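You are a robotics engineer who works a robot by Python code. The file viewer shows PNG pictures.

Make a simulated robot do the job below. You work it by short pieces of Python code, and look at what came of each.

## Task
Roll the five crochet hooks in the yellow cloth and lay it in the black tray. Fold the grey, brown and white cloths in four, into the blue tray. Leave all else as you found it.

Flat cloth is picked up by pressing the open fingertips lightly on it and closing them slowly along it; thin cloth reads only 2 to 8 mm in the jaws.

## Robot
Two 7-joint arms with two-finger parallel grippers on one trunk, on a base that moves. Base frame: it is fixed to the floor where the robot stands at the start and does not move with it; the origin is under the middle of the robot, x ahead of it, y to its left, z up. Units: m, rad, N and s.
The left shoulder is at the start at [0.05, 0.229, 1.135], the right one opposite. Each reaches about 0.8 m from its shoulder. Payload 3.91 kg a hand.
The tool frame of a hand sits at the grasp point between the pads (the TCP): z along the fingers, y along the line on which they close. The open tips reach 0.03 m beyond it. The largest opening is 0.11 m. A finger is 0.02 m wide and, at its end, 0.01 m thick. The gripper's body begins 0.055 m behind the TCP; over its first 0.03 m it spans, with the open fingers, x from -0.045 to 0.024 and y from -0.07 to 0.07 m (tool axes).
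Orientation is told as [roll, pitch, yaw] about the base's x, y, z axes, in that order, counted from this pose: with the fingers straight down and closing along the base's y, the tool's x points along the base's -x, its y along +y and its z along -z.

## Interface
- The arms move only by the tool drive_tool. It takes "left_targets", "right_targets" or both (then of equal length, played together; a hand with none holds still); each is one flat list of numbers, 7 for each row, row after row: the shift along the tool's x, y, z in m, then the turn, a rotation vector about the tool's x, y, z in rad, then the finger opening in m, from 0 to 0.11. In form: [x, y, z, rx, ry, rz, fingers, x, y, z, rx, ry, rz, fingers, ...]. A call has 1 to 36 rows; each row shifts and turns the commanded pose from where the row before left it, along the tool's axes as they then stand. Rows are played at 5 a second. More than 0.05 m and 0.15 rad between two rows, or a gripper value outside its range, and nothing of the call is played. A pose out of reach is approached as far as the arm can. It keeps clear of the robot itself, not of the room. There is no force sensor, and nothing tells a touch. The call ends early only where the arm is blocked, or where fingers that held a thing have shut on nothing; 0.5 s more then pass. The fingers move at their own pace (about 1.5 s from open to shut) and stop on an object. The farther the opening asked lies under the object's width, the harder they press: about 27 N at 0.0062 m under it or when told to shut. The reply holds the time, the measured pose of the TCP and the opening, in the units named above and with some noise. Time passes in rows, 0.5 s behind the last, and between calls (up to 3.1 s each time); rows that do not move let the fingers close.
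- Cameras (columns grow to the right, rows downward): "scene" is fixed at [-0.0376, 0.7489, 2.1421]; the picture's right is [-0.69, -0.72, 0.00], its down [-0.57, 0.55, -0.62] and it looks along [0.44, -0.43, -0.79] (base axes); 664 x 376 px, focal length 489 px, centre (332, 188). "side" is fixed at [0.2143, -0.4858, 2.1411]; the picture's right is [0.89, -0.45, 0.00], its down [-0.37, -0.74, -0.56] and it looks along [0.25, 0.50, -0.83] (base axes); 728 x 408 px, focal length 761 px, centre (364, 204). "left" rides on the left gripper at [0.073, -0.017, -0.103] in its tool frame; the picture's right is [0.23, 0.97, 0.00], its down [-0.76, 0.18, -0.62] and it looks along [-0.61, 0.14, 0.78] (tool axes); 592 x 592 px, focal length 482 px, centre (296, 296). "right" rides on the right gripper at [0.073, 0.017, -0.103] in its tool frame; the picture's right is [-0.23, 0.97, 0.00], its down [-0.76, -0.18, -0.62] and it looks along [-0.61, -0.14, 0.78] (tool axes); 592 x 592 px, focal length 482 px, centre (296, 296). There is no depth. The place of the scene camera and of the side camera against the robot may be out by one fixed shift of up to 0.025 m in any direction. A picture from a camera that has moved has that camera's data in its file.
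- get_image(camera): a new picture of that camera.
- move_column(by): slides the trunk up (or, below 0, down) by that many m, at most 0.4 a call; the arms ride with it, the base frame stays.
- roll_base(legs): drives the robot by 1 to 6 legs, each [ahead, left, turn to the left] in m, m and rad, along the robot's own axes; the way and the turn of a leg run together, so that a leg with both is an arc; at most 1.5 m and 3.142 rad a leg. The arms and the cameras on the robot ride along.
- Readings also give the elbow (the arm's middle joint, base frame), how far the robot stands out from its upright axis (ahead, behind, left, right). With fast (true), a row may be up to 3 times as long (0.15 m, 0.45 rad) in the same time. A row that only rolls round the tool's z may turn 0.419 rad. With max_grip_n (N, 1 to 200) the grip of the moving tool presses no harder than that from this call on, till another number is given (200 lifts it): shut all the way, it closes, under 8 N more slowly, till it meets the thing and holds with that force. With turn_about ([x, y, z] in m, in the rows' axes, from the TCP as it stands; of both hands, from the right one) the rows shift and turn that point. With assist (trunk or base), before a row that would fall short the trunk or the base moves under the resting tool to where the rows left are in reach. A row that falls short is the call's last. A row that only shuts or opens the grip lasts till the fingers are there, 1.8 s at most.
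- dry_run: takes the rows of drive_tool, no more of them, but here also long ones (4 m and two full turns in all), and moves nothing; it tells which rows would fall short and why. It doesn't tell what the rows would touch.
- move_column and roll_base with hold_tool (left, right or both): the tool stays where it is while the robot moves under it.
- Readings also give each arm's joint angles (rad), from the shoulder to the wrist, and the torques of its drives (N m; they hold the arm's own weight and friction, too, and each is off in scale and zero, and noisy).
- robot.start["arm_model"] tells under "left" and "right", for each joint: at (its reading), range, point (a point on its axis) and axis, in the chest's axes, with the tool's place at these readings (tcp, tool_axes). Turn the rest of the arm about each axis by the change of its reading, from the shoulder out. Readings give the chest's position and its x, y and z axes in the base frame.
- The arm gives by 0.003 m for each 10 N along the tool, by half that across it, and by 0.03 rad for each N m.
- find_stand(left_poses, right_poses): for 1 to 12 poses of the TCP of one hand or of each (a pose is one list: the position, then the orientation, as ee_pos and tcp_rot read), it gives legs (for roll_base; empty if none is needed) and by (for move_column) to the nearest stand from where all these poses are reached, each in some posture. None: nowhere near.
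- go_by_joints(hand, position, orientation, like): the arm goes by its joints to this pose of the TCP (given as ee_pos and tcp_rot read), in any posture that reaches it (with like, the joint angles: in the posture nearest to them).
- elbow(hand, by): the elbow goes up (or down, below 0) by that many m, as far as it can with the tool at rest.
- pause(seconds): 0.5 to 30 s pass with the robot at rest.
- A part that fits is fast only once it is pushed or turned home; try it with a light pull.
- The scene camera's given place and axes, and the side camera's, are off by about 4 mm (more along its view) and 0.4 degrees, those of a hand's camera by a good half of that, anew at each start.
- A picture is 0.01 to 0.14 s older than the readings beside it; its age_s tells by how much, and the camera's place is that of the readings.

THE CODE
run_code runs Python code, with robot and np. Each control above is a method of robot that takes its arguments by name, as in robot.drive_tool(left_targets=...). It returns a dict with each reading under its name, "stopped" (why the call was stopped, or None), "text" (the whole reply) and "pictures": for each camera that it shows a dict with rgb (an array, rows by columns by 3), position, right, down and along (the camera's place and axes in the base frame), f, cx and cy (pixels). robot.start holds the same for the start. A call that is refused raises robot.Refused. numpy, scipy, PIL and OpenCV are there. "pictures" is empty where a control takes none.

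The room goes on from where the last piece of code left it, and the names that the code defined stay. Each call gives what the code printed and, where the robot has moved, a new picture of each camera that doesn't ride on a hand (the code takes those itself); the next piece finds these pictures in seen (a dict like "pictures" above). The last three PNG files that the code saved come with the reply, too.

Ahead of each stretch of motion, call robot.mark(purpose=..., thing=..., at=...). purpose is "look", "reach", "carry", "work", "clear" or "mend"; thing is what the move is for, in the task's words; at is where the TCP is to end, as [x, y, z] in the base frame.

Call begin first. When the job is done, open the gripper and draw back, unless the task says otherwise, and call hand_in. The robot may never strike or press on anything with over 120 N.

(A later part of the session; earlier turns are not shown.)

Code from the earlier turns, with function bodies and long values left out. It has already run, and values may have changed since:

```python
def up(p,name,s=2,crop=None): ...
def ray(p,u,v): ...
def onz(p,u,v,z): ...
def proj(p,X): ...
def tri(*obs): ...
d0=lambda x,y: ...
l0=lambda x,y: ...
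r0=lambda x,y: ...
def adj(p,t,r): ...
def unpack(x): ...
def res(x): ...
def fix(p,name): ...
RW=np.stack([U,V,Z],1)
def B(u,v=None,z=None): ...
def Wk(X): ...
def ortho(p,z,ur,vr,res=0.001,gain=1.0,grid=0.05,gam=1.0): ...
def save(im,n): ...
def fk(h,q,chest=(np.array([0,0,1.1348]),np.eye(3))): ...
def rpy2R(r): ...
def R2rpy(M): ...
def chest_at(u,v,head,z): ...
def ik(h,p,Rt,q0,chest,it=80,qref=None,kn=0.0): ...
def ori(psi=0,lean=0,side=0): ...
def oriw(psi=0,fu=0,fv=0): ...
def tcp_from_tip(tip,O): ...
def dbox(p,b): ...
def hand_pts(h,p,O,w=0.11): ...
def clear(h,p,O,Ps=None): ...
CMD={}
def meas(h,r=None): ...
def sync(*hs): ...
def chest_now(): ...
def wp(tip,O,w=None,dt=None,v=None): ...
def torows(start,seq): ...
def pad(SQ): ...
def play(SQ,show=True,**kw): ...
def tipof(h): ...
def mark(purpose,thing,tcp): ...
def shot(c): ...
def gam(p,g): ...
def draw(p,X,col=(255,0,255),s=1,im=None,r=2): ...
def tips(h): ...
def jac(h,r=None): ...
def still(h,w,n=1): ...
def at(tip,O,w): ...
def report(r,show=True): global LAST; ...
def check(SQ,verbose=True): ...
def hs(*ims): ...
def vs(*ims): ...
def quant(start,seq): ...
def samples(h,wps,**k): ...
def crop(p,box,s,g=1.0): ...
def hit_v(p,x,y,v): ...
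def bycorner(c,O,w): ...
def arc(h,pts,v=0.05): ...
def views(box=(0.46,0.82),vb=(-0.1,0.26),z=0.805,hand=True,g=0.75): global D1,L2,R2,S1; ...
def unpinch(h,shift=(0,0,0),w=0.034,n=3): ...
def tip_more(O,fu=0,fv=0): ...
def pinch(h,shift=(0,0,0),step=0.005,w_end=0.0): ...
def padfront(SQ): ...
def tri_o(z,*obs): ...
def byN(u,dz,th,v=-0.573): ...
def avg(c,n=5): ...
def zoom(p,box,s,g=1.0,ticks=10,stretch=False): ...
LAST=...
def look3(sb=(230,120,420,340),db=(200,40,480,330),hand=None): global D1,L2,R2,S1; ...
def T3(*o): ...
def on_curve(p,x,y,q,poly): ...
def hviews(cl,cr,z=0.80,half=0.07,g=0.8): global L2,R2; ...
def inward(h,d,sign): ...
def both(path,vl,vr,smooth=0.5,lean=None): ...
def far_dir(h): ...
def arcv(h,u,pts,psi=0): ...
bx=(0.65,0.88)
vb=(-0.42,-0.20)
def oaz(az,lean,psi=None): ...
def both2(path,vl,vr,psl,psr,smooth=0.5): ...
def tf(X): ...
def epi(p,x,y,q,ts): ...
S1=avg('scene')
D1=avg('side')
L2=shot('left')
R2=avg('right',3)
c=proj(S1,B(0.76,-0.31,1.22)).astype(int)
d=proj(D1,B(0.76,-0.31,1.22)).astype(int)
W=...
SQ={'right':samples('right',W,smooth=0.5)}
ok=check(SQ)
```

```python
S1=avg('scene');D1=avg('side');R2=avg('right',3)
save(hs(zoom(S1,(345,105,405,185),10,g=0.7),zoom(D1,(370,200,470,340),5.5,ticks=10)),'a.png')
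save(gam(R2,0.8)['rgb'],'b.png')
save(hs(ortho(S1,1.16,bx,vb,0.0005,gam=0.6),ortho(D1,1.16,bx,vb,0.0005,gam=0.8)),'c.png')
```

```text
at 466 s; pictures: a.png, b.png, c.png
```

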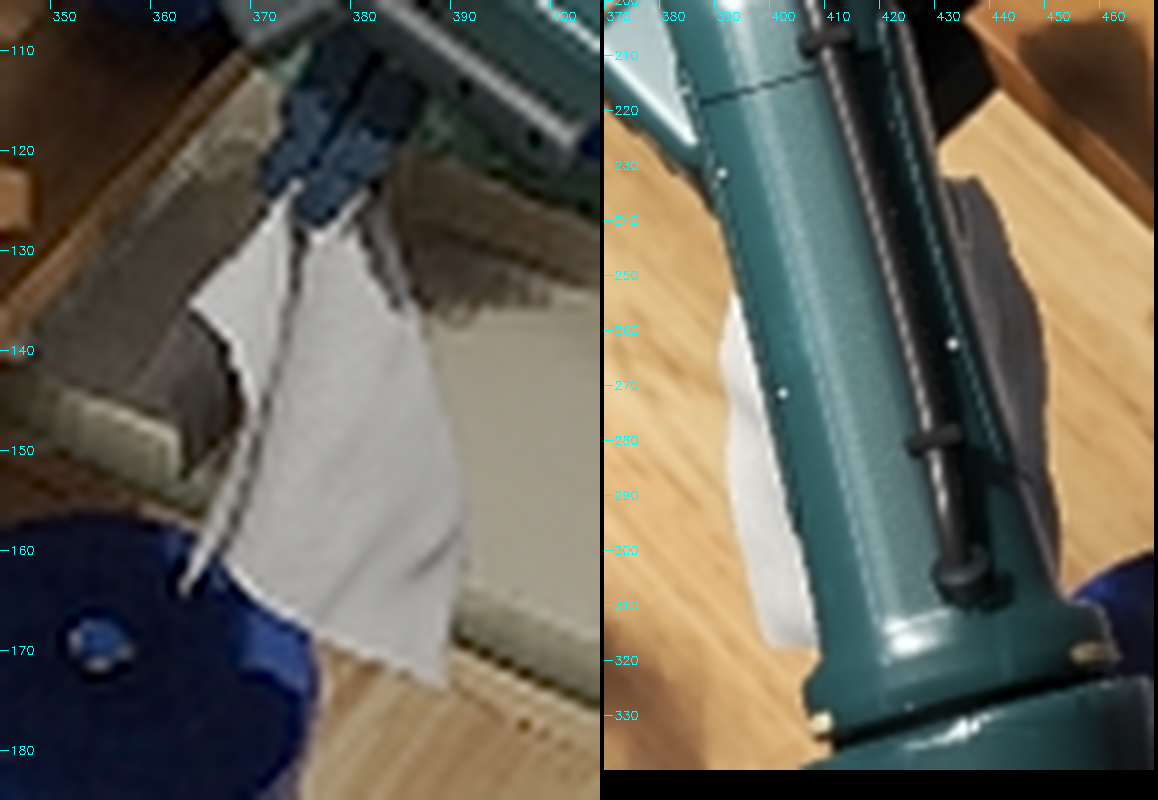

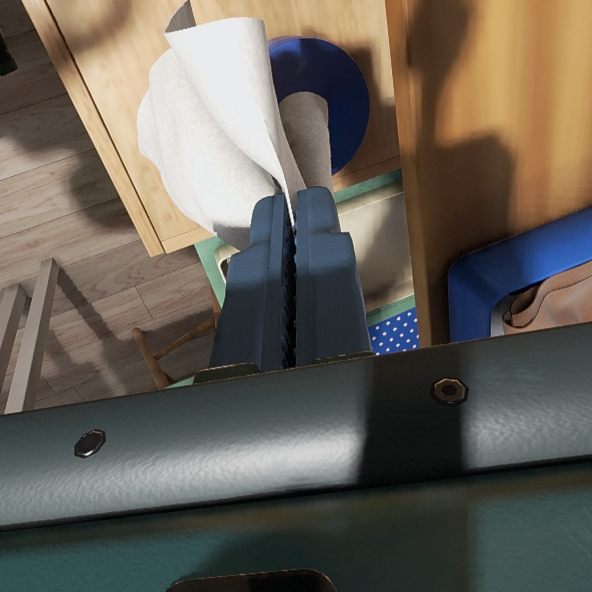

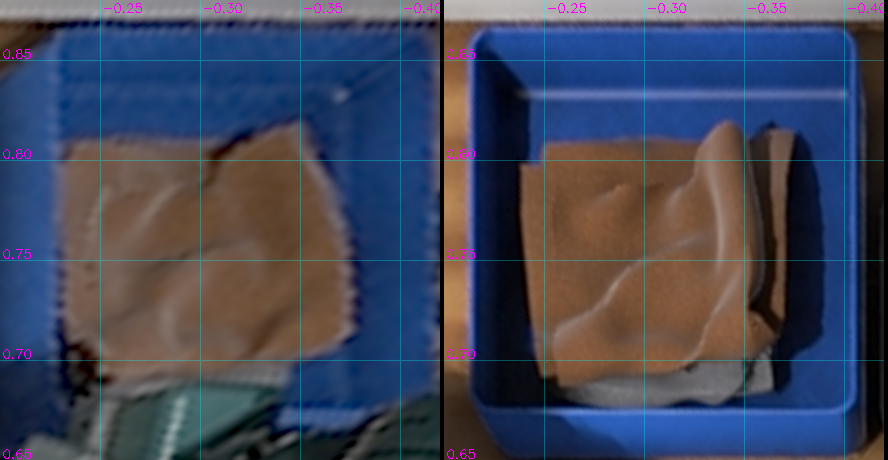

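```python
save(hs(zoom(R2,(125,0,345,270),3.5,g=1.6,ticks=20),zoom(S1,(350,118,400,180),15,g=0.9,ticks=5)),'a.png')
print('corner',T3((S1,363.3,164.6),(R2,189,-2)))
print('rim mid',T3((S1,364,135.3),(R2,262,19)))
print(epi(S1,363.3,164.6,R2,np.arange(1.33,1.50,0.02)))
print(epi(S1,364,135.3,R2,np.arange(1.30,1.46,0.02)))
print(epi(S1,389.5,173.8,R2,np.arange(1.40,1.60,0.02)))
print(epi(S1,367,161.5,R2,np.arange(1.36,1.56,0.02)))
print(epi(S1,363,153,R2,np.arange(1.36,1.56,0.02)))
```

```text
corner (array([ 0.5695, -0.0552,  1.0936]), [0.0013, 0.0013])
rim mid (array([ 0.5734, -0.0552,  1.2097]), [0.0007, 0.0007])
[([0.55, -0.022, 1.138], [109.4, -92.2]), ([0.557, -0.034, 1.123], [140.7, -52.8]), ([0.563, -0.045, 1.107], [165.7, -21.5]), ([0.569, -0.057, 1.092], [186.2, 4.1]), ([0.575, -0.068, 1.077], [203.2, 25.4]), ([0.581, -0.08, 1.062], [217.5, 43.4]), ([0.587, -0.091, 1.047], [229.8, 58.8]), ([0.594, -0.103, 1.032], [240.4, 72.2]), ([0.6, -0.114, 1.017], [249.7, 83.8])]
[([0.571, -0.053, 1.213], [252.0, 13.6]), ([0.578, -0.065, 1.198], [274.6, 51.4]), ([0.585, -0.077, 1.184], [291.4, 79.7]), ([0.591, -0.09, 1.17], [304.6, 101.7]), ([0.598, -0.102, 1.155], [315.1, 119.3]), ([0.605, -0.114, 1.141], [323.7, 133.7]), ([0.611, -0.127, 1.127], [330.9, 145.7]), ([0.618, -0.139, 1.112], [336.9, 155.8])]
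[([0.497, -0.083, 1.073], [61.7, 106.3]), ([0.502, -0.095, 1.058], [84.9, 119.0]), ([0.507, -0.107, 1.042], [104.9, 129.8]), ([0.512, -0.119, 1.027], [122.1, 139.2]), ([0.517, -0.13, 1.012], [137.2, 147.5]), ([0.522, -0.142, 0.996], [150.6, 154.7]), ([0.527, -0.154, 0.981], [162.4, 161.1]), ([0.533, -0.166, 0.966], [173.0, 166.9]), ([0.538, -0.178, 0.95], [182.5, 172.1]), ([0.543, -0.19, 0.935], [191.2, 176.8]), ([0.548, -0.201, 0.92], [199.0, 181.0])]
[([0.554, -0.05, 1.121], [153.5, 0.2]), ([0.561, -0.062, 1.106], [176.0, 25.3]), ([0.567, -0.073, 1.091], [194.5, 46.0]), ([0.573, -0.085, 1.076], [210.0, 63.4]), ([0.579, -0.097, 1.061], [223.3, 78.2]), ([0.585, -0.108, 1.046], [234.7, 90.9]), ([0.591, -0.12, 1.031], [244.6, 102.0]), ([0.597, -0.132, 1.016], [253.3, 111.8]), ([0.603, -0.143, 1.001], [261.0, 120.4]), ([0.609, -0.155, 0.986], [267.9, 128.1])]
[([0.574, -0.059, 1.136], [215.2, 14.0]), ([0.58, -0.071, 1.121], [232.9, 38.5]), ([0.587, -0.082, 1.106], [247.5, 58.7]), ([0.593, -0.094, 1.092], [259.7, 75.5]), ([0.599, -0.106, 1.077], [270.1, 89.8]), ([0.606, -0.118, 1.062], [279.0, 102.1]), ([0.612, -0.13, 1.047], [286.8, 112.8]), ([0.618, -0.142, 1.032], [293.5, 122.1]), ([0.625, -0.153, 1.018], [299.5, 130.4]), ([0.631, -0.165, 1.003], [304.9, 137.8])]
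at 466 s; pictures: a.png
```

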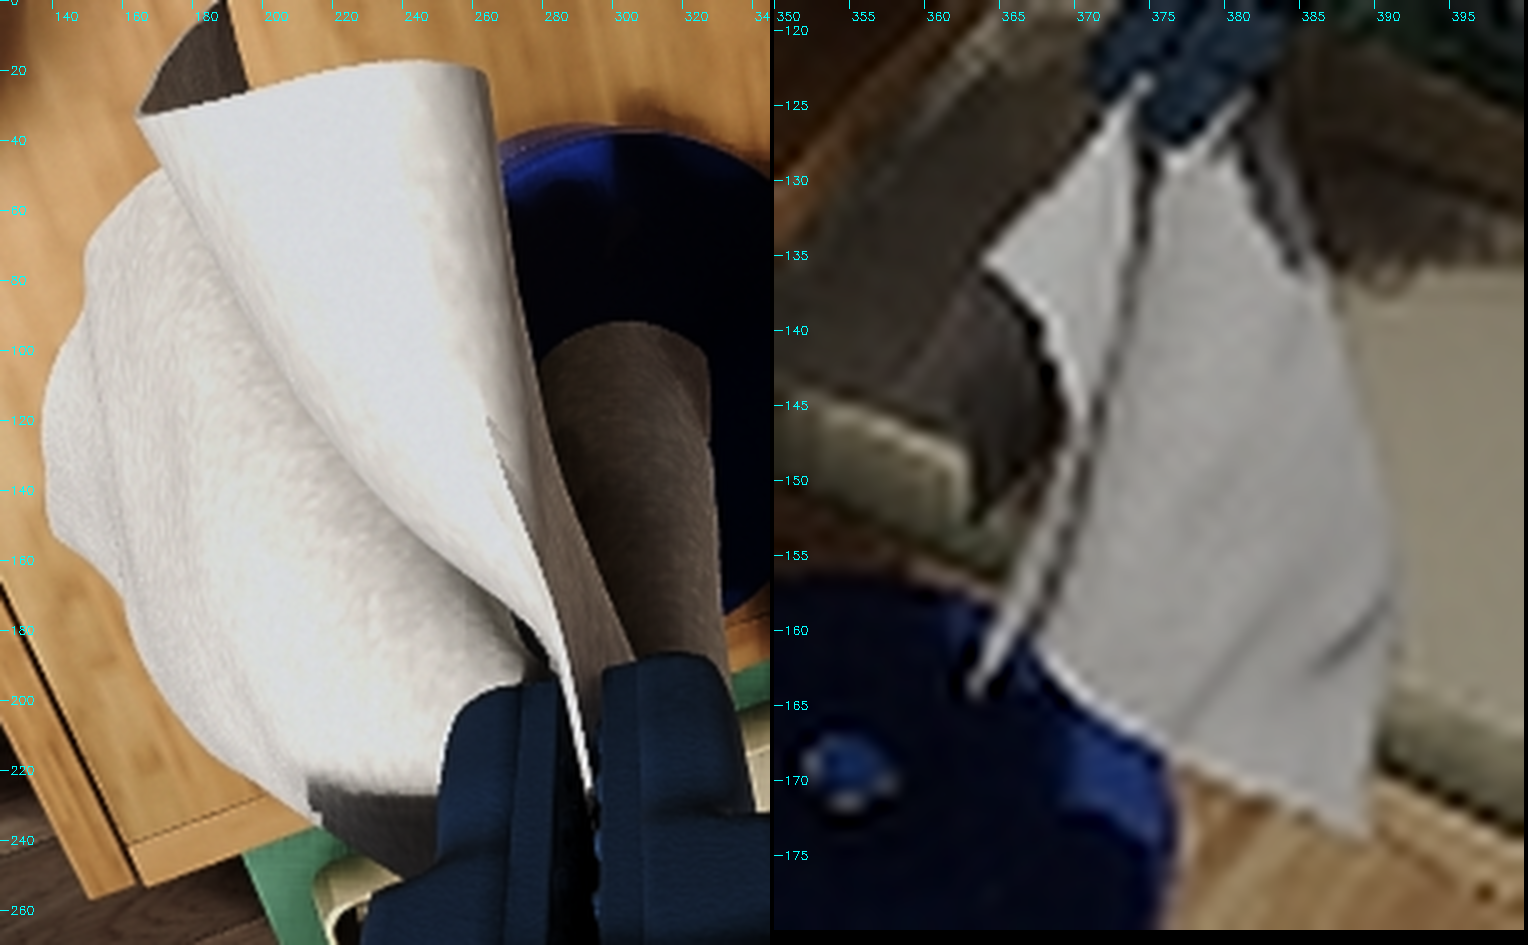

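```python
for z in (1.085,1.093,1.10):
    print(z,Wk(onz(R2,190,0,1.0936)).round(4),Wk(onz(R2,197,25,z)).round(4))
print(on_curve(R2,165,33,S1,[(363.3,164.6),(369.5,150),(370.3,145),(367.5,139)]))
print(on_curve(R2,172,14,S1,[(363.3,164.6),(369.5,150),(370.3,145),(367.5,139)]))
# clearance of a side grip
q0=np.array([2.39,0.76,-1.64,1.78,1.99,-1.76,2.63])
for u in (0.585,0.60,0.62,0.64):
  for psi in (-90,90):
    for fv in (0,12,22,32):
        O=oriw(psi,-3,fv);p=tcp_from_tip(np.array([u,0.11,0.80]),O)
        q=q0.copy()
        if psi==90: q[6]-=np.pi
        q,e,Ps=ik('right',B(p),RW@O,q,chest_now(),it=200)
        print(u,psi,fv,round(e,4),clear('right',p,O,Ps),q.round(2))
```

```text
1.085 [ 0.5709 -0.0555  1.0936] [ 0.5714 -0.0663  1.085 ]
1.093 [ 0.5709 -0.0555  1.0936] [ 0.5706 -0.0654  1.093 ]
1.1 [ 0.5709 -0.0555  1.0936] [ 0.5698 -0.0646  1.1   ]
(array([ 0.5513, -0.0542,  1.1864]), 0.0)
(array([ 0.5538, -0.049 ,  1.2021]), 0.0)
0.585 -90 0 0.0001 ('shelf', 0.053) [ 1.61  0.05 -2.    1.42  1.73 -1.17  2.89]
0.585 -90 12 0.0 ('shelf', 0.057) [ 1.57  0.2  -1.96  1.53  1.7  -1.    2.85]
0.585 -90 22 0.0 ('cab', 0.066) [ 1.52  0.32 -1.92  1.6   1.7  -0.85  2.77]
0.585 -90 32 0.0 ('cab', 0.052) [ 1.44  0.42 -1.88  1.64  1.74 -0.72  2.64]
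0.585 90 0 0.0001 ('shelf', 0.053) [ 1.6   0.05 -1.99  1.42  1.73 -1.17 -0.25]
0.585 90 12 0.0 ('shelf', 0.057) [ 1.57  0.2  -1.96  1.53  1.7  -1.   -0.29]
0.585 90 22 0.0 ('shelf', 0.066) [ 1.52  0.32 -1.92  1.6   1.7  -0.85 -0.37]
0.585 90 32 0.0 ('cab', 0.059) [ 1.44  0.42 -1.88  1.64  1.74 -0.72 -0.5 ]
0.6 -90 0 0.0001 ('shelf', 0.045) [ 1.59  0.04 -1.99  1.35  1.74 -1.19  2.84]
0.6 -90 12 0.0001 ('shelf', 0.049) [ 1.56  0.19 -1.94  1.47  1.72 -1.01  2.79]
0.6 -90 22 0.0 ('shelf', 0.059) [ 1.51  0.3  -1.91  1.54  1.74 -0.87  2.71]
0.6 -90 32 0.0 ('cab', 0.052) [ 1.43  0.41 -1.86  1.57  1.78 -0.75  2.58]
0.6 90 0 0.0001 ('shelf', 0.045) [ 1.59  0.04 -1.98  1.35  1.74 -1.19 -0.31]
0.6 90 12 0.0001 ('shelf', 0.049) [ 1.56  0.19 -1.94  1.47  1.72 -1.02 -0.35]
0.6 90 22 0.0 ('shelf', 0.059) [ 1.51  0.3  -1.91  1.54  1.74 -0.87 -0.43]
0.6 90 32 0.0 ('cab', 0.059) [ 1.43  0.41 -1.86  1.57  1.78 -0.75 -0.56]
0.62 -90 0 0.0 ('shelf', 0.035) [ 1.58  0.02 -1.98  1.25  1.76 -1.21  2.76]
0.62 -90 12 0.0001 ('shelf', 0.04) [ 1.54  0.17 -1.92  1.38  1.76 -1.04  2.71]
0.62 -90 22 0.0 ('shelf', 0.05) [ 1.49  0.28 -1.89  1.44  1.78 -0.9   2.63]
0.62 -90 32 0.0 ('cab', 0.052) [ 1.42  0.38 -1.83  1.48  1.83 -0.78  2.5 ]
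0.62 90 0 0.0 ('shelf', 0.035) [ 1.57  0.02 -1.97  1.25  1.76 -1.21 -0.38]
0.62 90 12 0.0001 ('shelf', 0.04) [ 1.54  0.17 -1.92  1.38  1.76 -1.04 -0.43]
0.62 90 22 0.0 ('shelf', 0.05) [ 1.49  0.28 -1.89  1.44  1.78 -0.9  -0.51]
0.62 90 32 0.0 ('cab', 0.059) [ 1.42  0.38 -1.83  1.48  1.83 -0.79 -0.64]
0.64 -90 0 0.0 ('shelf', 0.027) [ 1.56 -0.01 -1.96  1.15  1.78 -1.23  2.68]
0.64 -90 12 0.0 ('shelf', 0.031) [ 1.52  0.14 -1.91  1.28  1.78 -1.07  2.64]
0.64 -90 22 0.0 ('shelf', 0.042) [ 1.48  0.25 -1.86  1.35  1.82 -0.93  2.55]
0.64 -90 32 0.0 ('cab', 0.052) [ 1.4   0.35 -1.8   1.39  1.88 -0.82  2.42]
0.64 90 0 0.0 ('shelf', 0.027) [ 1.56 -0.01 -1.96  1.15  1.78 -1.23 -0.46]
0.64 90 12 0.0 ('shelf', 0.031) [ 1.52  0.14 -1.91  1.27  1.78 -1.07 -0.5 ]
0.64 90 22 0.0 ('shelf', 0.042) [ 1.48  0.25 -1.86  1.35  1.82 -0.93 -0.59]
0.64 90 32 0.0 ('cab', 0.059) [ 1.4   0.35 -1.8   1.39  1.88 -0.82 -0.72]
at 466 s; pictures: none, as the robot has not moved
```

```python
A=np.array([0.570,-0.0555,1.0936])
Og=oaz(-80,62)
pre=A-0.035*Og[:,2]-0.010*Og[:,0]
print(pre,Og.round(2))
W=[wp((0.515,0.30,1.01),oaz(-45,22,psi=-30),0.08,dt=1.1),
   wp((0.55,0.15,1.07),oaz(-68,42,psi=-60),0.06,dt=1.2),
   wp(pre-0.04*Og[:,2]+np.array([0,0,-0.012]),oaz(-79,59),0.04,dt=1.1),
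   wp(pre,Og,0.04,dt=0.7)]
SQ={'left':samples('left',W,smooth=0.5)}
ok=check(SQ);print(ok)
for p,O,w in SQ['left'][::3]:
    wr=p-0.19*O[:,2];print(np.linalg.norm(wr-np.array([0.204,0.30,1.135])).round(3),end=' ')
```

```text
[ 0.56544895 -0.02968972  1.11886098] [[-0.08  0.98  0.15]
 [ 0.46  0.17 -0.87]
 [-0.88 -0.   -0.47]]
left 23 rows; step [0.027 0.103] ikerr 0.0002 clear ('shelf', 0.037, 22) q [ 1.18  0.35 -0.82  1.99  1.38 -1.18  0.04]
hands apart (0.121, 22) | every row is in reach
True
0.313 0.289 0.273 0.284 0.307 0.329 0.355 0.365
at 466 s; pictures: scene, side
```

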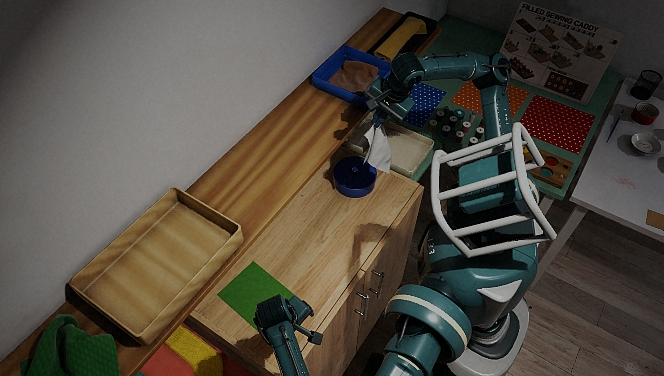

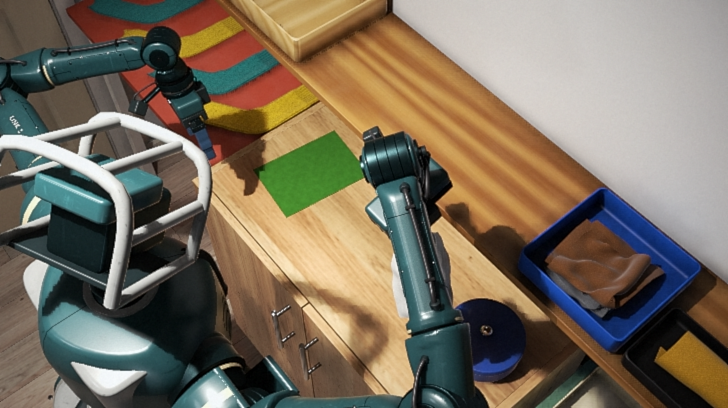

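```python
mark('mend','white cloth',SQ['left'][-1][0])
r=play(SQ)
```

```text
t 471.4 stopped: None | chest [0.154 0.071 1.136]
  left tip [ 0.5654 -0.03    1.1176] err [-0.1 -0.4 -1.2] rot 0.004 w 0.0405 elbow [0.48 0.39 1.03] q [ 1.17  0.34 -0.82  1.99  1.37 -1.18  0.04] tq [11.84, -0.77, 5.19, 1.17] ('shelf', 0.037)
  right tip [ 0.5685 -0.1098  1.2117] err [-1.6  0.2  1.7] rot 0.004 w 0.0021 elbow [ 0.37 -0.36  1.31] q [ 2.39  0.76 -1.64  1.78  1.99 -1.76  2.63] tq [9.33, -2.29, 5.15, -3.7] ('blue', 0.164)
at 471 s; pictures: scene, side
```

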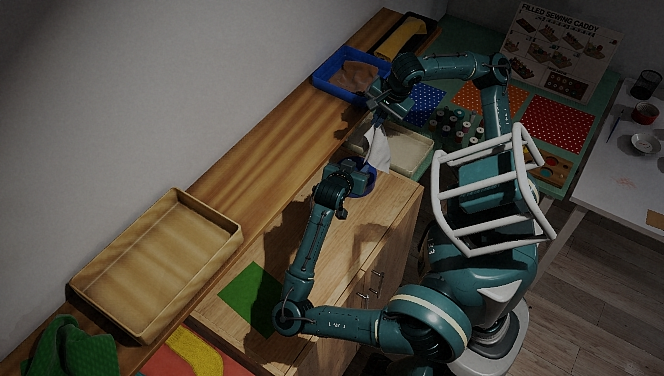

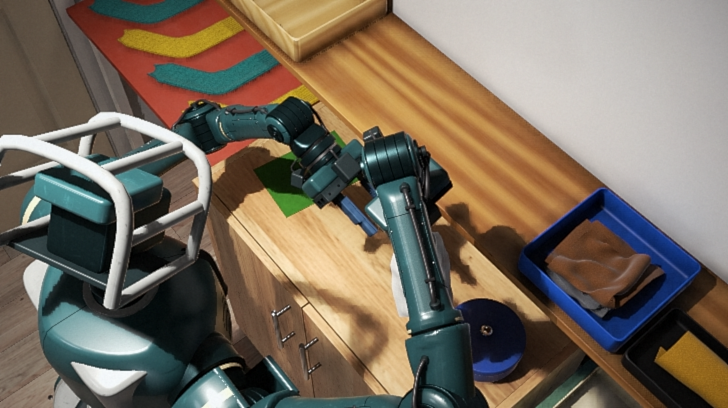

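```python
S1=avg('scene',3);D1=shot('side');L2=avg('left',3);R2=avg('right',3)
save(hs(gam(L2,0.8)['rgb'],gam(R2,0.9)['rgb']),'a.png')
print(proj(L2,B(A)))
```

```text
[300.08454973 146.90953282]
at 471 s; pictures: a.png
```

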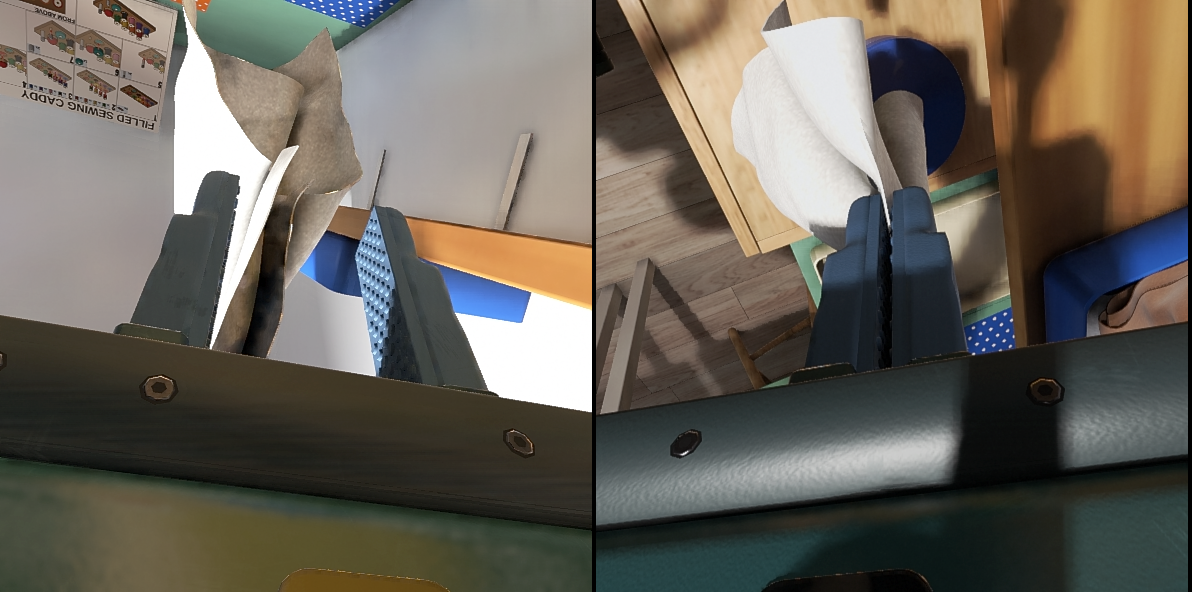

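```python
save(hs(zoom(L2,(160,0,400,360),3,g=1.2,ticks=20),zoom(S1,(345,118,400,185),14,g=0.7,ticks=5)),'a.png')
O=CMD['left'][1];tip=tipof('left')
X,e=T3((L2,298.5,145.5),(R2,189,-2));print(X,e,tf(X))
X,e=T3((L2,298.5,145.5),(S1,363.3,164.6));print(X,e,tf(X))
X,e=T3((L2,303,193),(S1,363,153));print('B',X,e,tf(X))
```

```text
[ 0.57   -0.0549  1.0934] [0.0008, 0.0008] [0.0105 0.0001 0.0346]
[ 0.569  -0.0559  1.0931] [0.0005, 0.0005] [ 0.0103 -0.0011  0.0354]
B [ 0.584  -0.0812  1.1084] [0.0018, 0.0018] [-0.0161  0.0093  0.0525]
at 471 s; pictures: a.png
```

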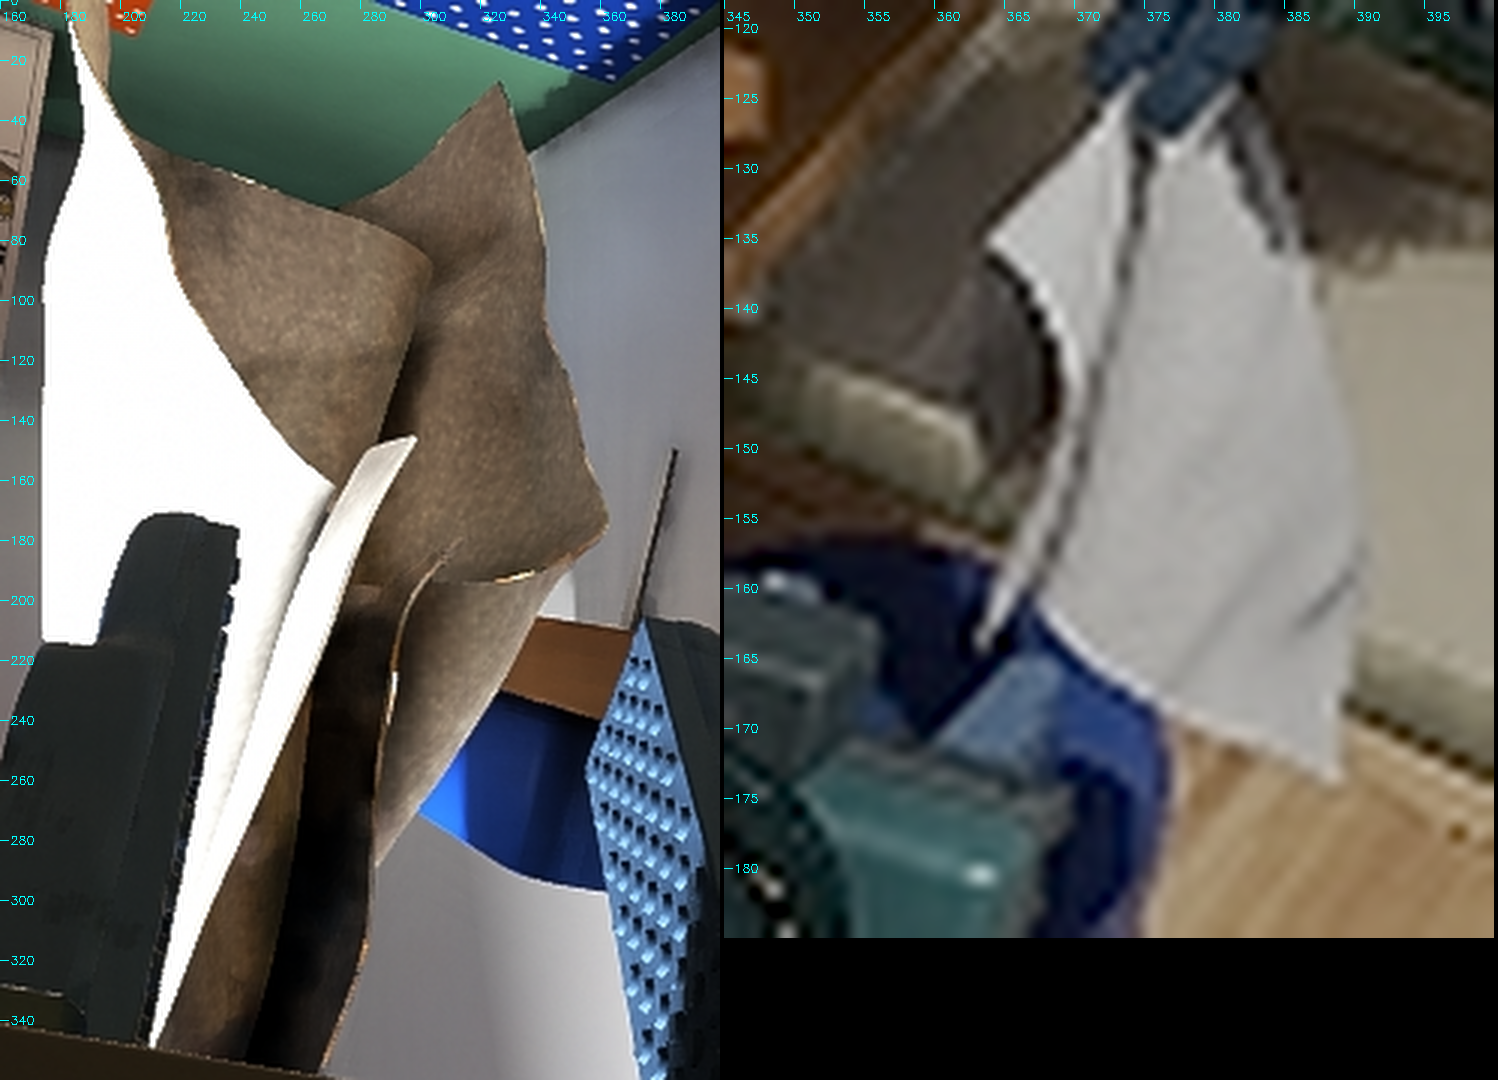

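```python
A=np.array([0.5695,-0.0555,1.0933])
Og=oaz(-77,80)
g=A+0.018*Og[:,2]-0.011*Og[:,0]-0.003*Og[:,1]
print(g)
Bc=np.array([0.584,-0.0812,1.1084]);print('B in tool',(Og.T@(Bc-g)).round(4))
W=[wp(g-0.018*Og[:,2]+np.array([0,0,0.002]),oaz(-78,74),0.034,dt=0.8),wp(g,Og,0.028,dt=0.8)]
SQ={'left':samples('left',W,smooth=0.3)}
ok=check(SQ);print(ok)
if ok:
    mark('mend','white cloth',SQ['left'][-1][0])
    r=play(SQ)
    L2=avg('left',3);R2=shot('right');S1=avg('scene',3)
    save(hs(zoom(L2,(160,0,420,360),2.5,g=1.2,ticks=20),zoom(R2,(125,0,345,270),2.5,g=1.2,ticks=20)),'a.png')
```

```text
[ 0.57099418 -0.07530824  1.10100722]
B in tool [-0.0088  0.0113  0.0073]
left 10 rows; step [0.008 0.05 ] ikerr 0.0002 clear ('shelf', 0.034, 8) q [ 0.92  0.27 -0.86  2.02  1.1  -0.83  0.01]
hands apart (0.121, 0) | every row is in reach
True
t 473.9 stopped: None | chest [0.154 0.071 1.135]
  left tip [ 0.572  -0.0754  1.0994] err [ 0.9 -0.1 -1.6] rot 0.004 w 0.0285 elbow [0.45 0.37 0.97] q [ 0.93  0.28 -0.87  2.02  1.1  -0.82  0.02] tq [11.25, -0.92, 5.0, 3.15] ('shelf', 0.033)
  right tip [ 0.5686 -0.1099  1.2117] err [-1.5  0.   1.7] rot 0.004 w 0.0021 elbow [ 0.37 -0.36  1.31] q [ 2.39  0.76 -1.64  1.78  1.99 -1.76  2.63] tq [9.21, -2.46, 5.39, -3.82] ('blue', 0.163)
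at 474 s; pictures: scene, side, a.png
```

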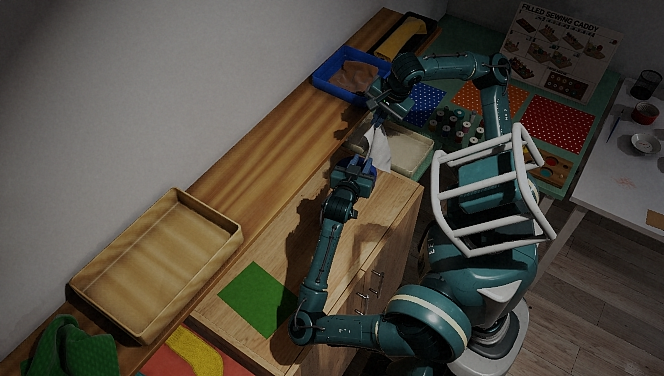

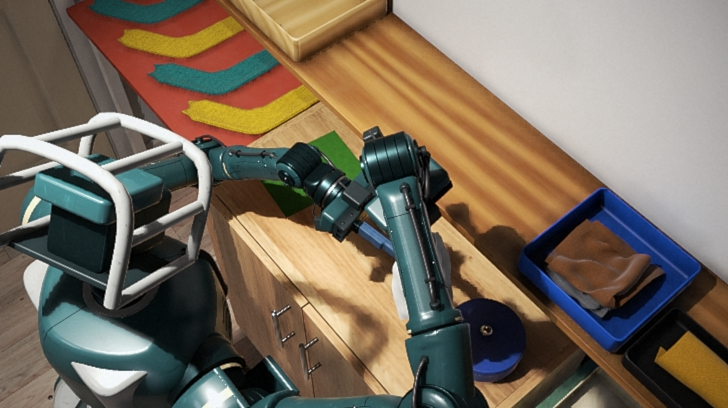

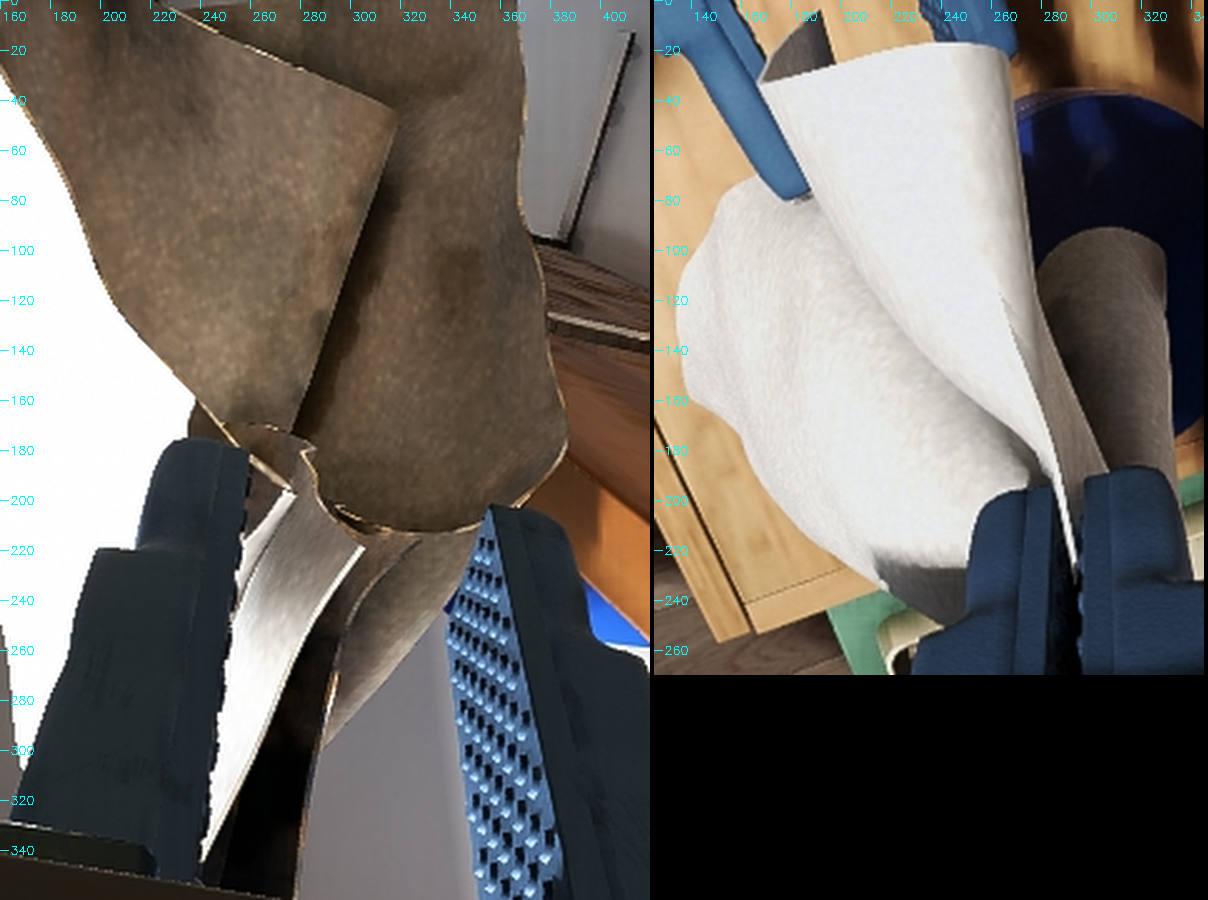

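```python
O=meas('left')[1];tip=meas('left')[0]+0.03*O[:,2]
save(hs(zoom(L2,(220,150,380,300),5,g=1.2,ticks=10),zoom(S1,(352,140,388,182),18,g=0.7,ticks=5)),'a.png')
for nm,a,b in (('A',(305,218),(363.3,164.6)),('pleat',(278,196),(367,160.5)),('B',(328,212),(363,153))):
    X,e=T3((L2,*a),(S1,*b));print(nm,X,e,tf(X))
X,e=T3((L2,305,218),(R2,187,3));print('A',X,e,tf(X))
o,d=ray(L2,278,196)
for t in np.arange(0.12,0.19,0.01): print(round(t,2),tf(Wk(o+t*d)),proj(S1,o+t*d).round(1),proj(R2,o+t*d).round(1))
```

```text
A [ 0.5682 -0.0561  1.0931] [0.0003, 0.0003] [ 0.0096  0.0007 -0.0183]
pleat [ 0.5662 -0.0745  1.094 ] [0.0013, 0.0013] [ 0.0057 -0.0054 -0.0013]
B [ 0.5882 -0.0872  1.101 ] [0.0007, 0.0007] [-0.0041  0.0132  0.0146]
A [ 0.5688 -0.0564  1.0933] [0.0007, 0.0007] [ 0.0094  0.0012 -0.0179]
0.12 [ 0.0184 -0.0087 -0.0263] [365.4 169.6] [152.3  -7.9]
0.13 [ 0.014  -0.008  -0.0173] [366.3 166.4] [167.1  13.9]
0.14 [ 0.0095 -0.0074 -0.0084] [367.2 163.3] [181.4  35. ]
0.15 [ 0.005  -0.0067  0.0005] [368.1 160.2] [195.2  55.4]
0.16 [ 0.0006 -0.006   0.0094] [368.9 157.1] [208.6  75.1]
0.17 [-0.0039 -0.0053  0.0183] [369.8 154.1] [221.5  94.2]
0.18 [-0.0084 -0.0046  0.0273] [370.7 151. ] [234.1 112.8]
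0.19 [-0.0128 -0.004   0.0362] [371.5 148. ] [246.2 130.8]
at 474 s; pictures: a.png
```

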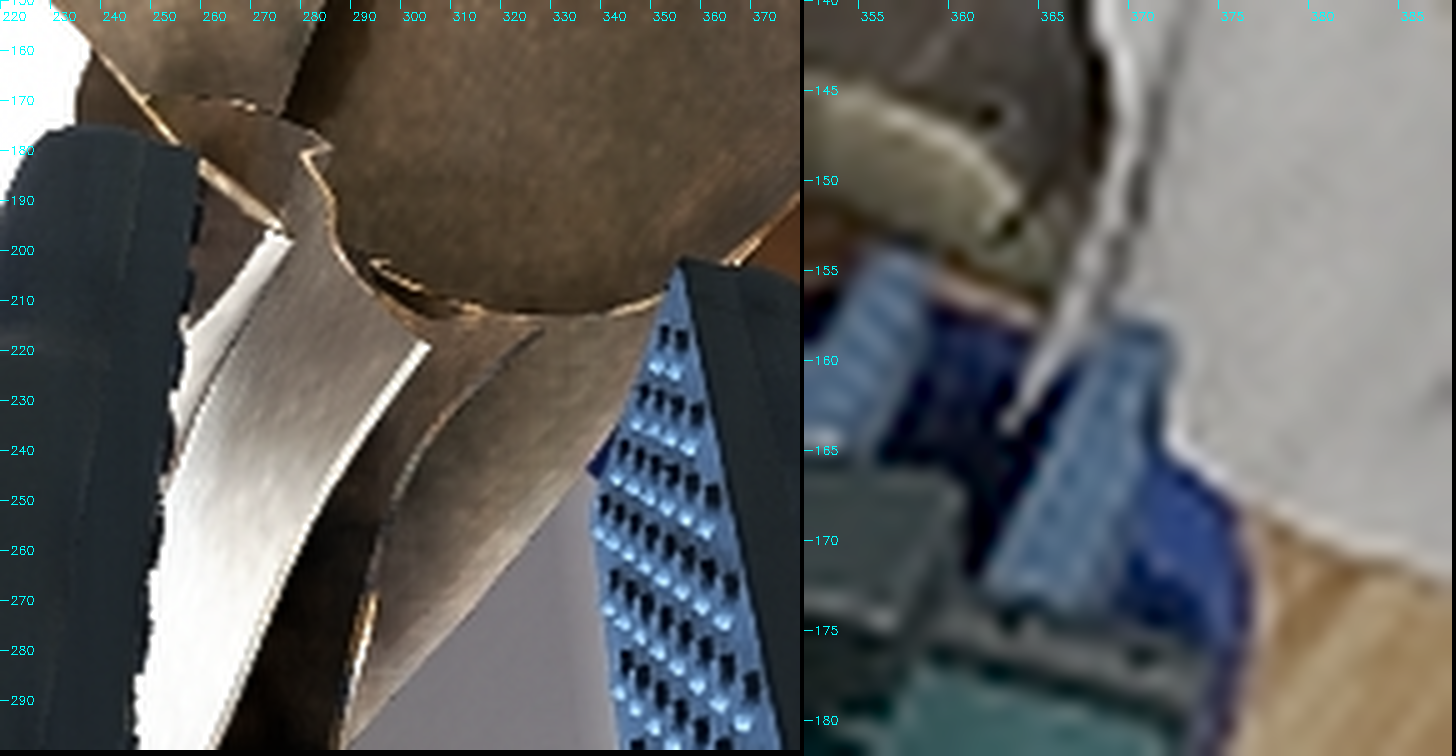

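```python
O=CMD['left'][1]
SQ={'left':pinch('left',shift=-0.0022*O[:,2]-0.001*O[:,1],step=0.006)}
r=play(SQ)
L2=avg('left',3);R2=shot('right');S1=avg('scene',3)
save(hs(zoom(L2,(200,100,400,330),4,g=1.0,ticks=20),zoom(R2,(125,0,345,270),2.5,g=1.2,ticks=20)),'a.png')
```

```text
t 475.1 stopped: None | chest [0.154 0.071 1.135]
  left tip [ 0.5705 -0.0735  1.0998] err [ 0.9 -0.1 -1.6] rot 0.005 w 0.0018 elbow [0.45 0.37 0.96] q [ 0.93  0.29 -0.87  2.03  1.1  -0.82  0.02] tq [11.15, -1.15, 4.91, 2.57] ('shelf', 0.035)
  right tip [ 0.5686 -0.1099  1.2117] err [-1.5  0.   1.7] rot 0.004 w 0.0021 elbow [ 0.37 -0.36  1.31] q [ 2.39  0.76 -1.64  1.78  1.99 -1.76  2.63] tq [9.36, -2.68, 5.31, -3.88] ('blue', 0.163)
at 475 s; pictures: scene, side, a.png
```

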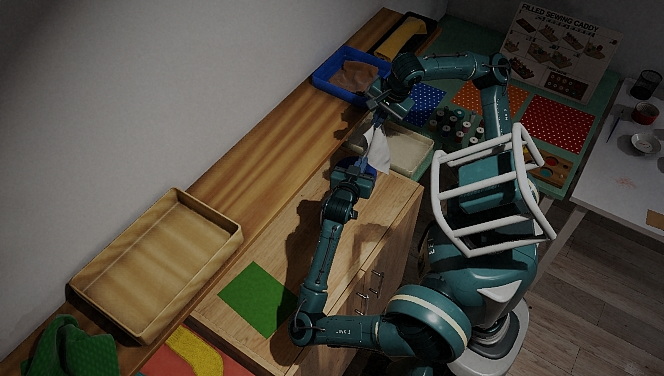

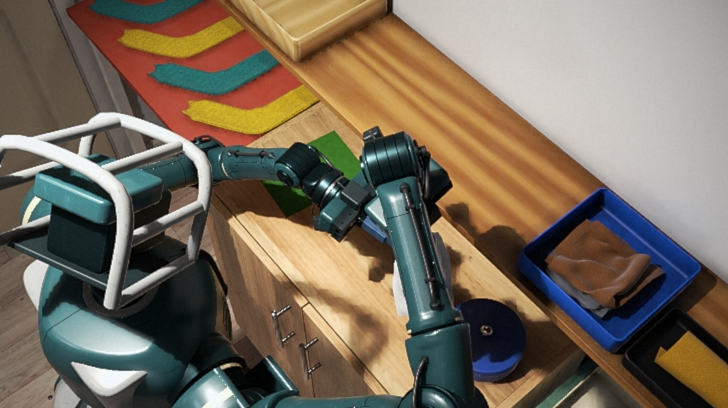

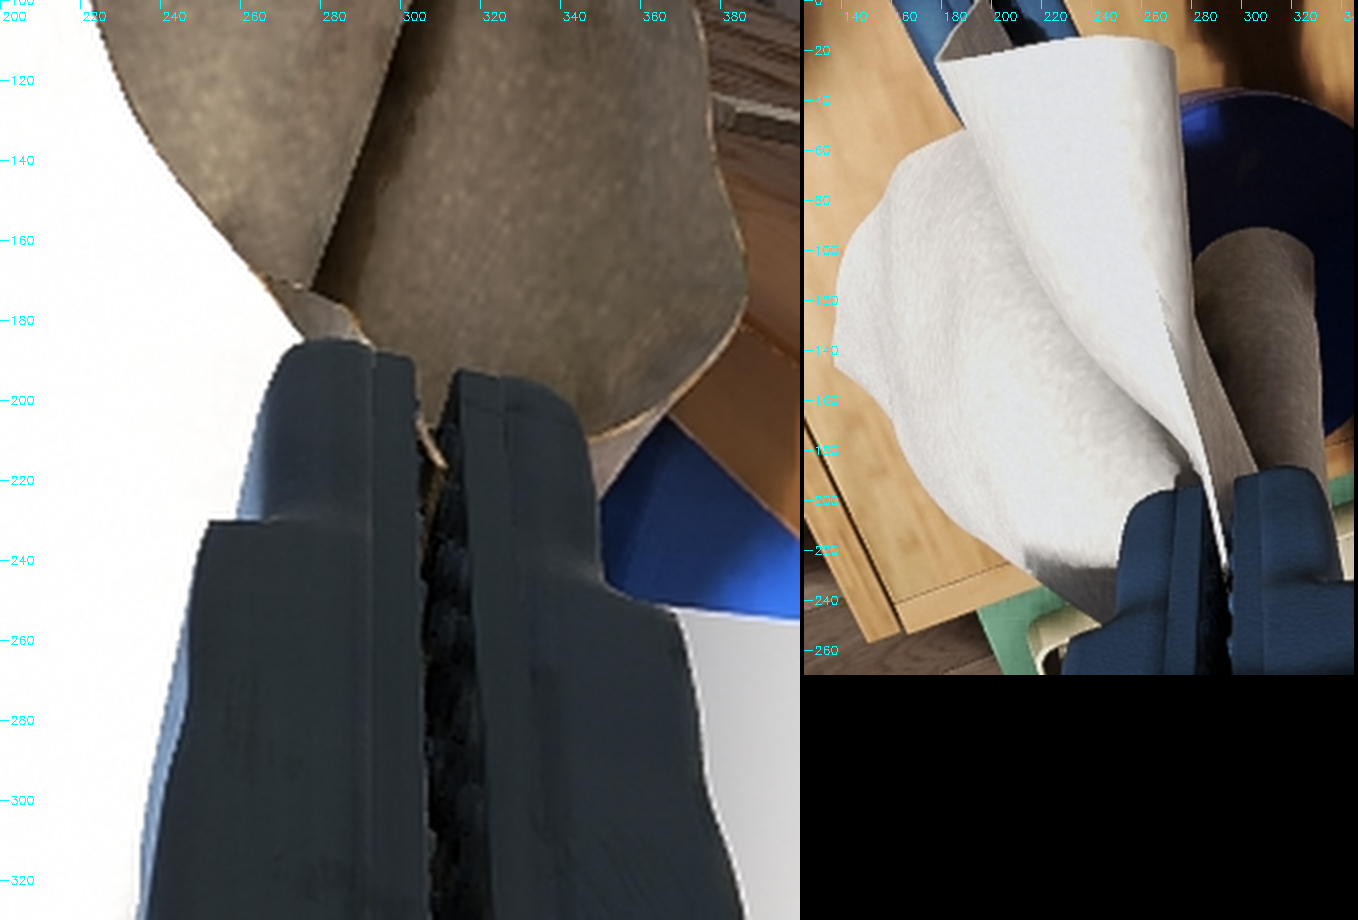

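```python
WL1=[wp((0.57,-0.035,1.125),oaz(-78,74),dt=0.8),wp((0.57,-0.003,1.175),oriw(-82,18,-58),dt=0.9)]
SQ1={'left':samples('left',WL1,smooth=0.4)}
print(check(SQ1))
print([round(float(np.linalg.norm(p+0.03*O[:,2]-tipof('right'))),3) for p,O,w in SQ1['left']])
```

```text
left 11 rows; step [0.013 0.058] ikerr 0.0002 clear ('shelf', 0.035, 4) q [ 1.34  0.39 -0.78  2.    1.4  -1.26  0.07]
hands apart (0.094, 10) | every row is in reach
True
[0.114, 0.113, 0.112, 0.112, 0.112, 0.111, 0.109, 0.109, 0.11, 0.112, 0.113]
at 475 s; pictures: scene, side
```

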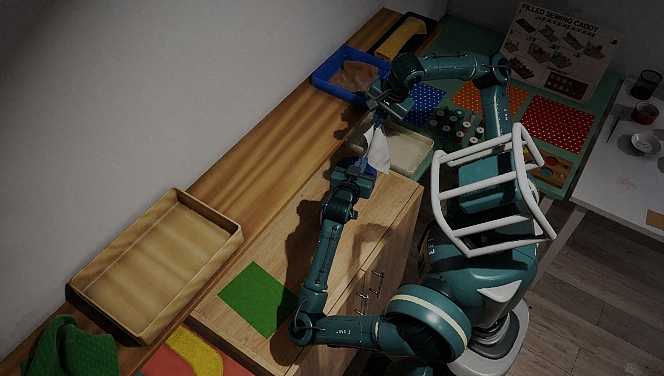

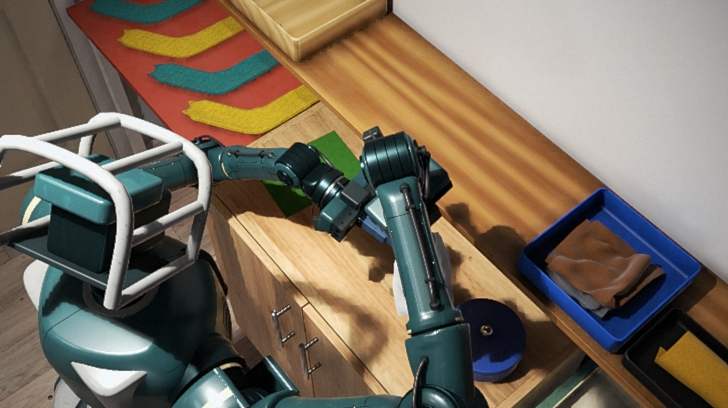

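```python
WL=[wp((0.57,-0.035,1.125),oaz(-78,74),dt=0.8),wp((0.57,-0.001,1.195),oriw(-82,18,-56),dt=1.0),
    wp((0.57,0.0,1.205),oriw(-83,20,-53),dt=0.6),
    wp((0.585,0.12,1.27),oriw(-88,29,-34),dt=1.3),wp((0.595,0.247,1.30),oriw(-90,32,-14),dt=1.4)]
WR=[wp(tipof('right'),CMD['right'][1],0.04,dt=0.6),
    wp((0.55,-0.06,1.17),oriw(-55,24,10),0.04,dt=1.2),
    wp((0.52,0.04,1.13),oaz(38,42,psi=-3),0.04,dt=1.6),
    wp((0.485,0.145,1.125),oaz(42,58),0.04,dt=1.5)]
SQ={'left':samples('left',WL,smooth=0.4),'right':samples('right',WR,smooth=0.4,delay=1.9)}
ok=check(SQ);print(ok)
def wd(h,S):
    sh=np.array([0.204,0.30 if h=='left' else -0.158,1.135]);return [round(float(np.linalg.norm(p-0.19*O[:,2]-sh)),3) for p,O,w in S[::3]]
print(wd('left',SQ['left']),wd('right',SQ['right']))
```

```text
left 36 rows; step [0.02  0.061] ikerr 0.0002 clear ('shelf', 0.035, 3) q [ 1.98  0.67 -0.87  1.66  1.63 -1.99 -0.51]
right 36 rows; step [0.014 0.115] ikerr 0.0001 clear ('shelf', 0.15, 27) q [ 2.21  0.39 -1.57  2.42  1.09 -1.14  1.63]
hands apart (0.062, 14) | every row is in reach
True
[0.355, 0.351, 0.354, 0.372, 0.379, 0.389, 0.404, 0.419, 0.433, 0.442] [0.415, 0.415, 0.415, 0.415, 0.414, 0.387, 0.356, 0.324, 0.295, 0.274, 0.259, 0.252]
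at 475 s; pictures: scene, side
```

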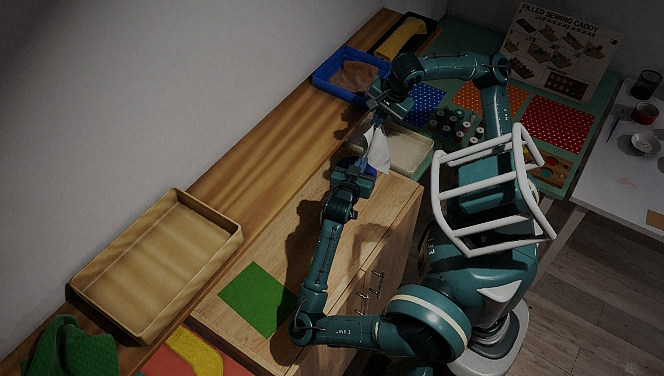

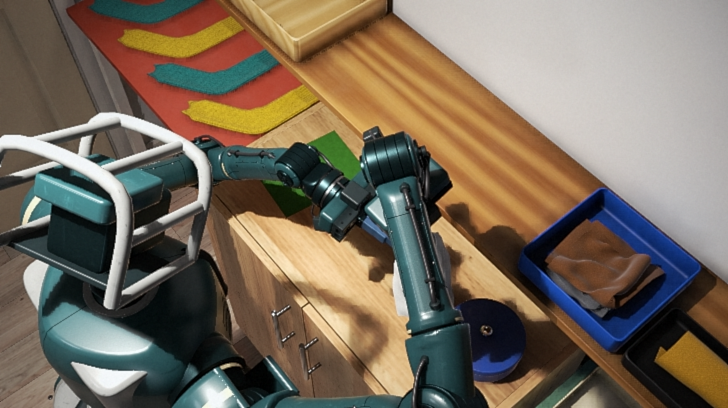

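```python
mark('mend','white cloth',SQ['right'][-1][0])
r=play(SQ)
```

```text
t 483.0 stopped: None | chest [0.154 0.071 1.134]
  left tip [0.5948 0.2455 1.3   ] err [-0.3 -1.5  0. ] rot 0.006 w 0.0018 elbow [0.4  0.5  1.27] q [ 2.16  0.75 -1.14  1.66  1.77 -1.83 -0.54] tq [9.46, -1.88, 4.05, -2.46] ('wood', 0.213)
  right tip [0.4829 0.1452 1.1263] err [-2.1  0.2  1.3] rot 0.0 w 0.0397 elbow [ 0.44 -0.26  1.31] q [ 2.22  0.39 -1.57  2.42  1.1  -1.13  1.63] tq [8.86, -0.38, 4.94, -4.04] ('shelf', 0.181)
at 483 s; pictures: scene, side
```

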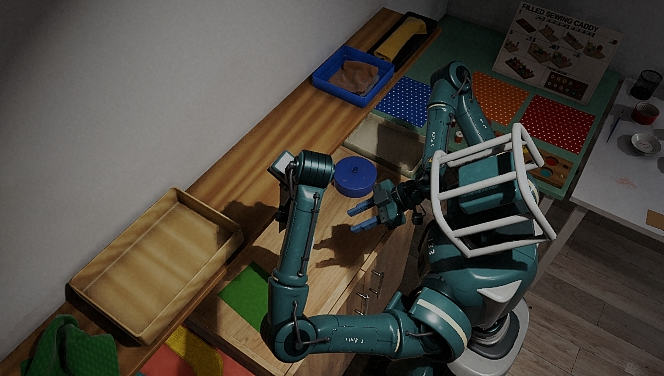

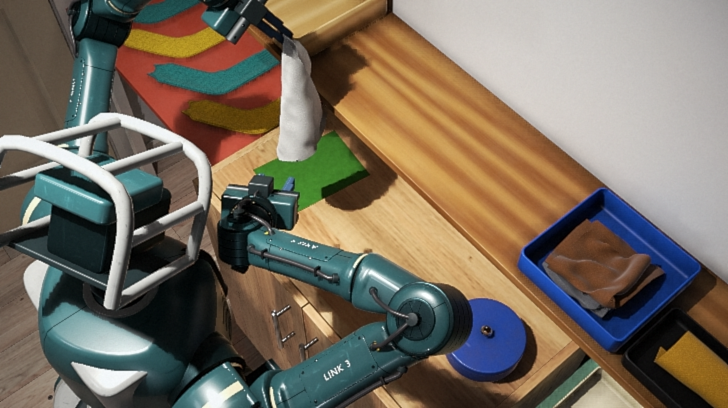

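```python
S1=avg('scene');D1=avg('side');L2=avg('left',3);R2=avg('right',3)
save(hs(gam(L2,0.8)['rgb'],gam(R2,0.8)['rgb']),'a.png')
c=proj(S1,B(0.59,0.24,1.12)).astype(int);d=proj(D1,B(0.59,0.24,1.12)).astype(int);print(c,d)
save(hs(zoom(S1,(c[0]-45,c[1]-50,c[0]+45,c[1]+50),7,g=0.7),zoom(D1,(d[0]-60,max(0,d[1]-80),d[0]+60,d[1]+70),5,ticks=10)),'b.png')
```

```text
[294 228] [295 118]
at 485 s; pictures: a.png, b.png
```

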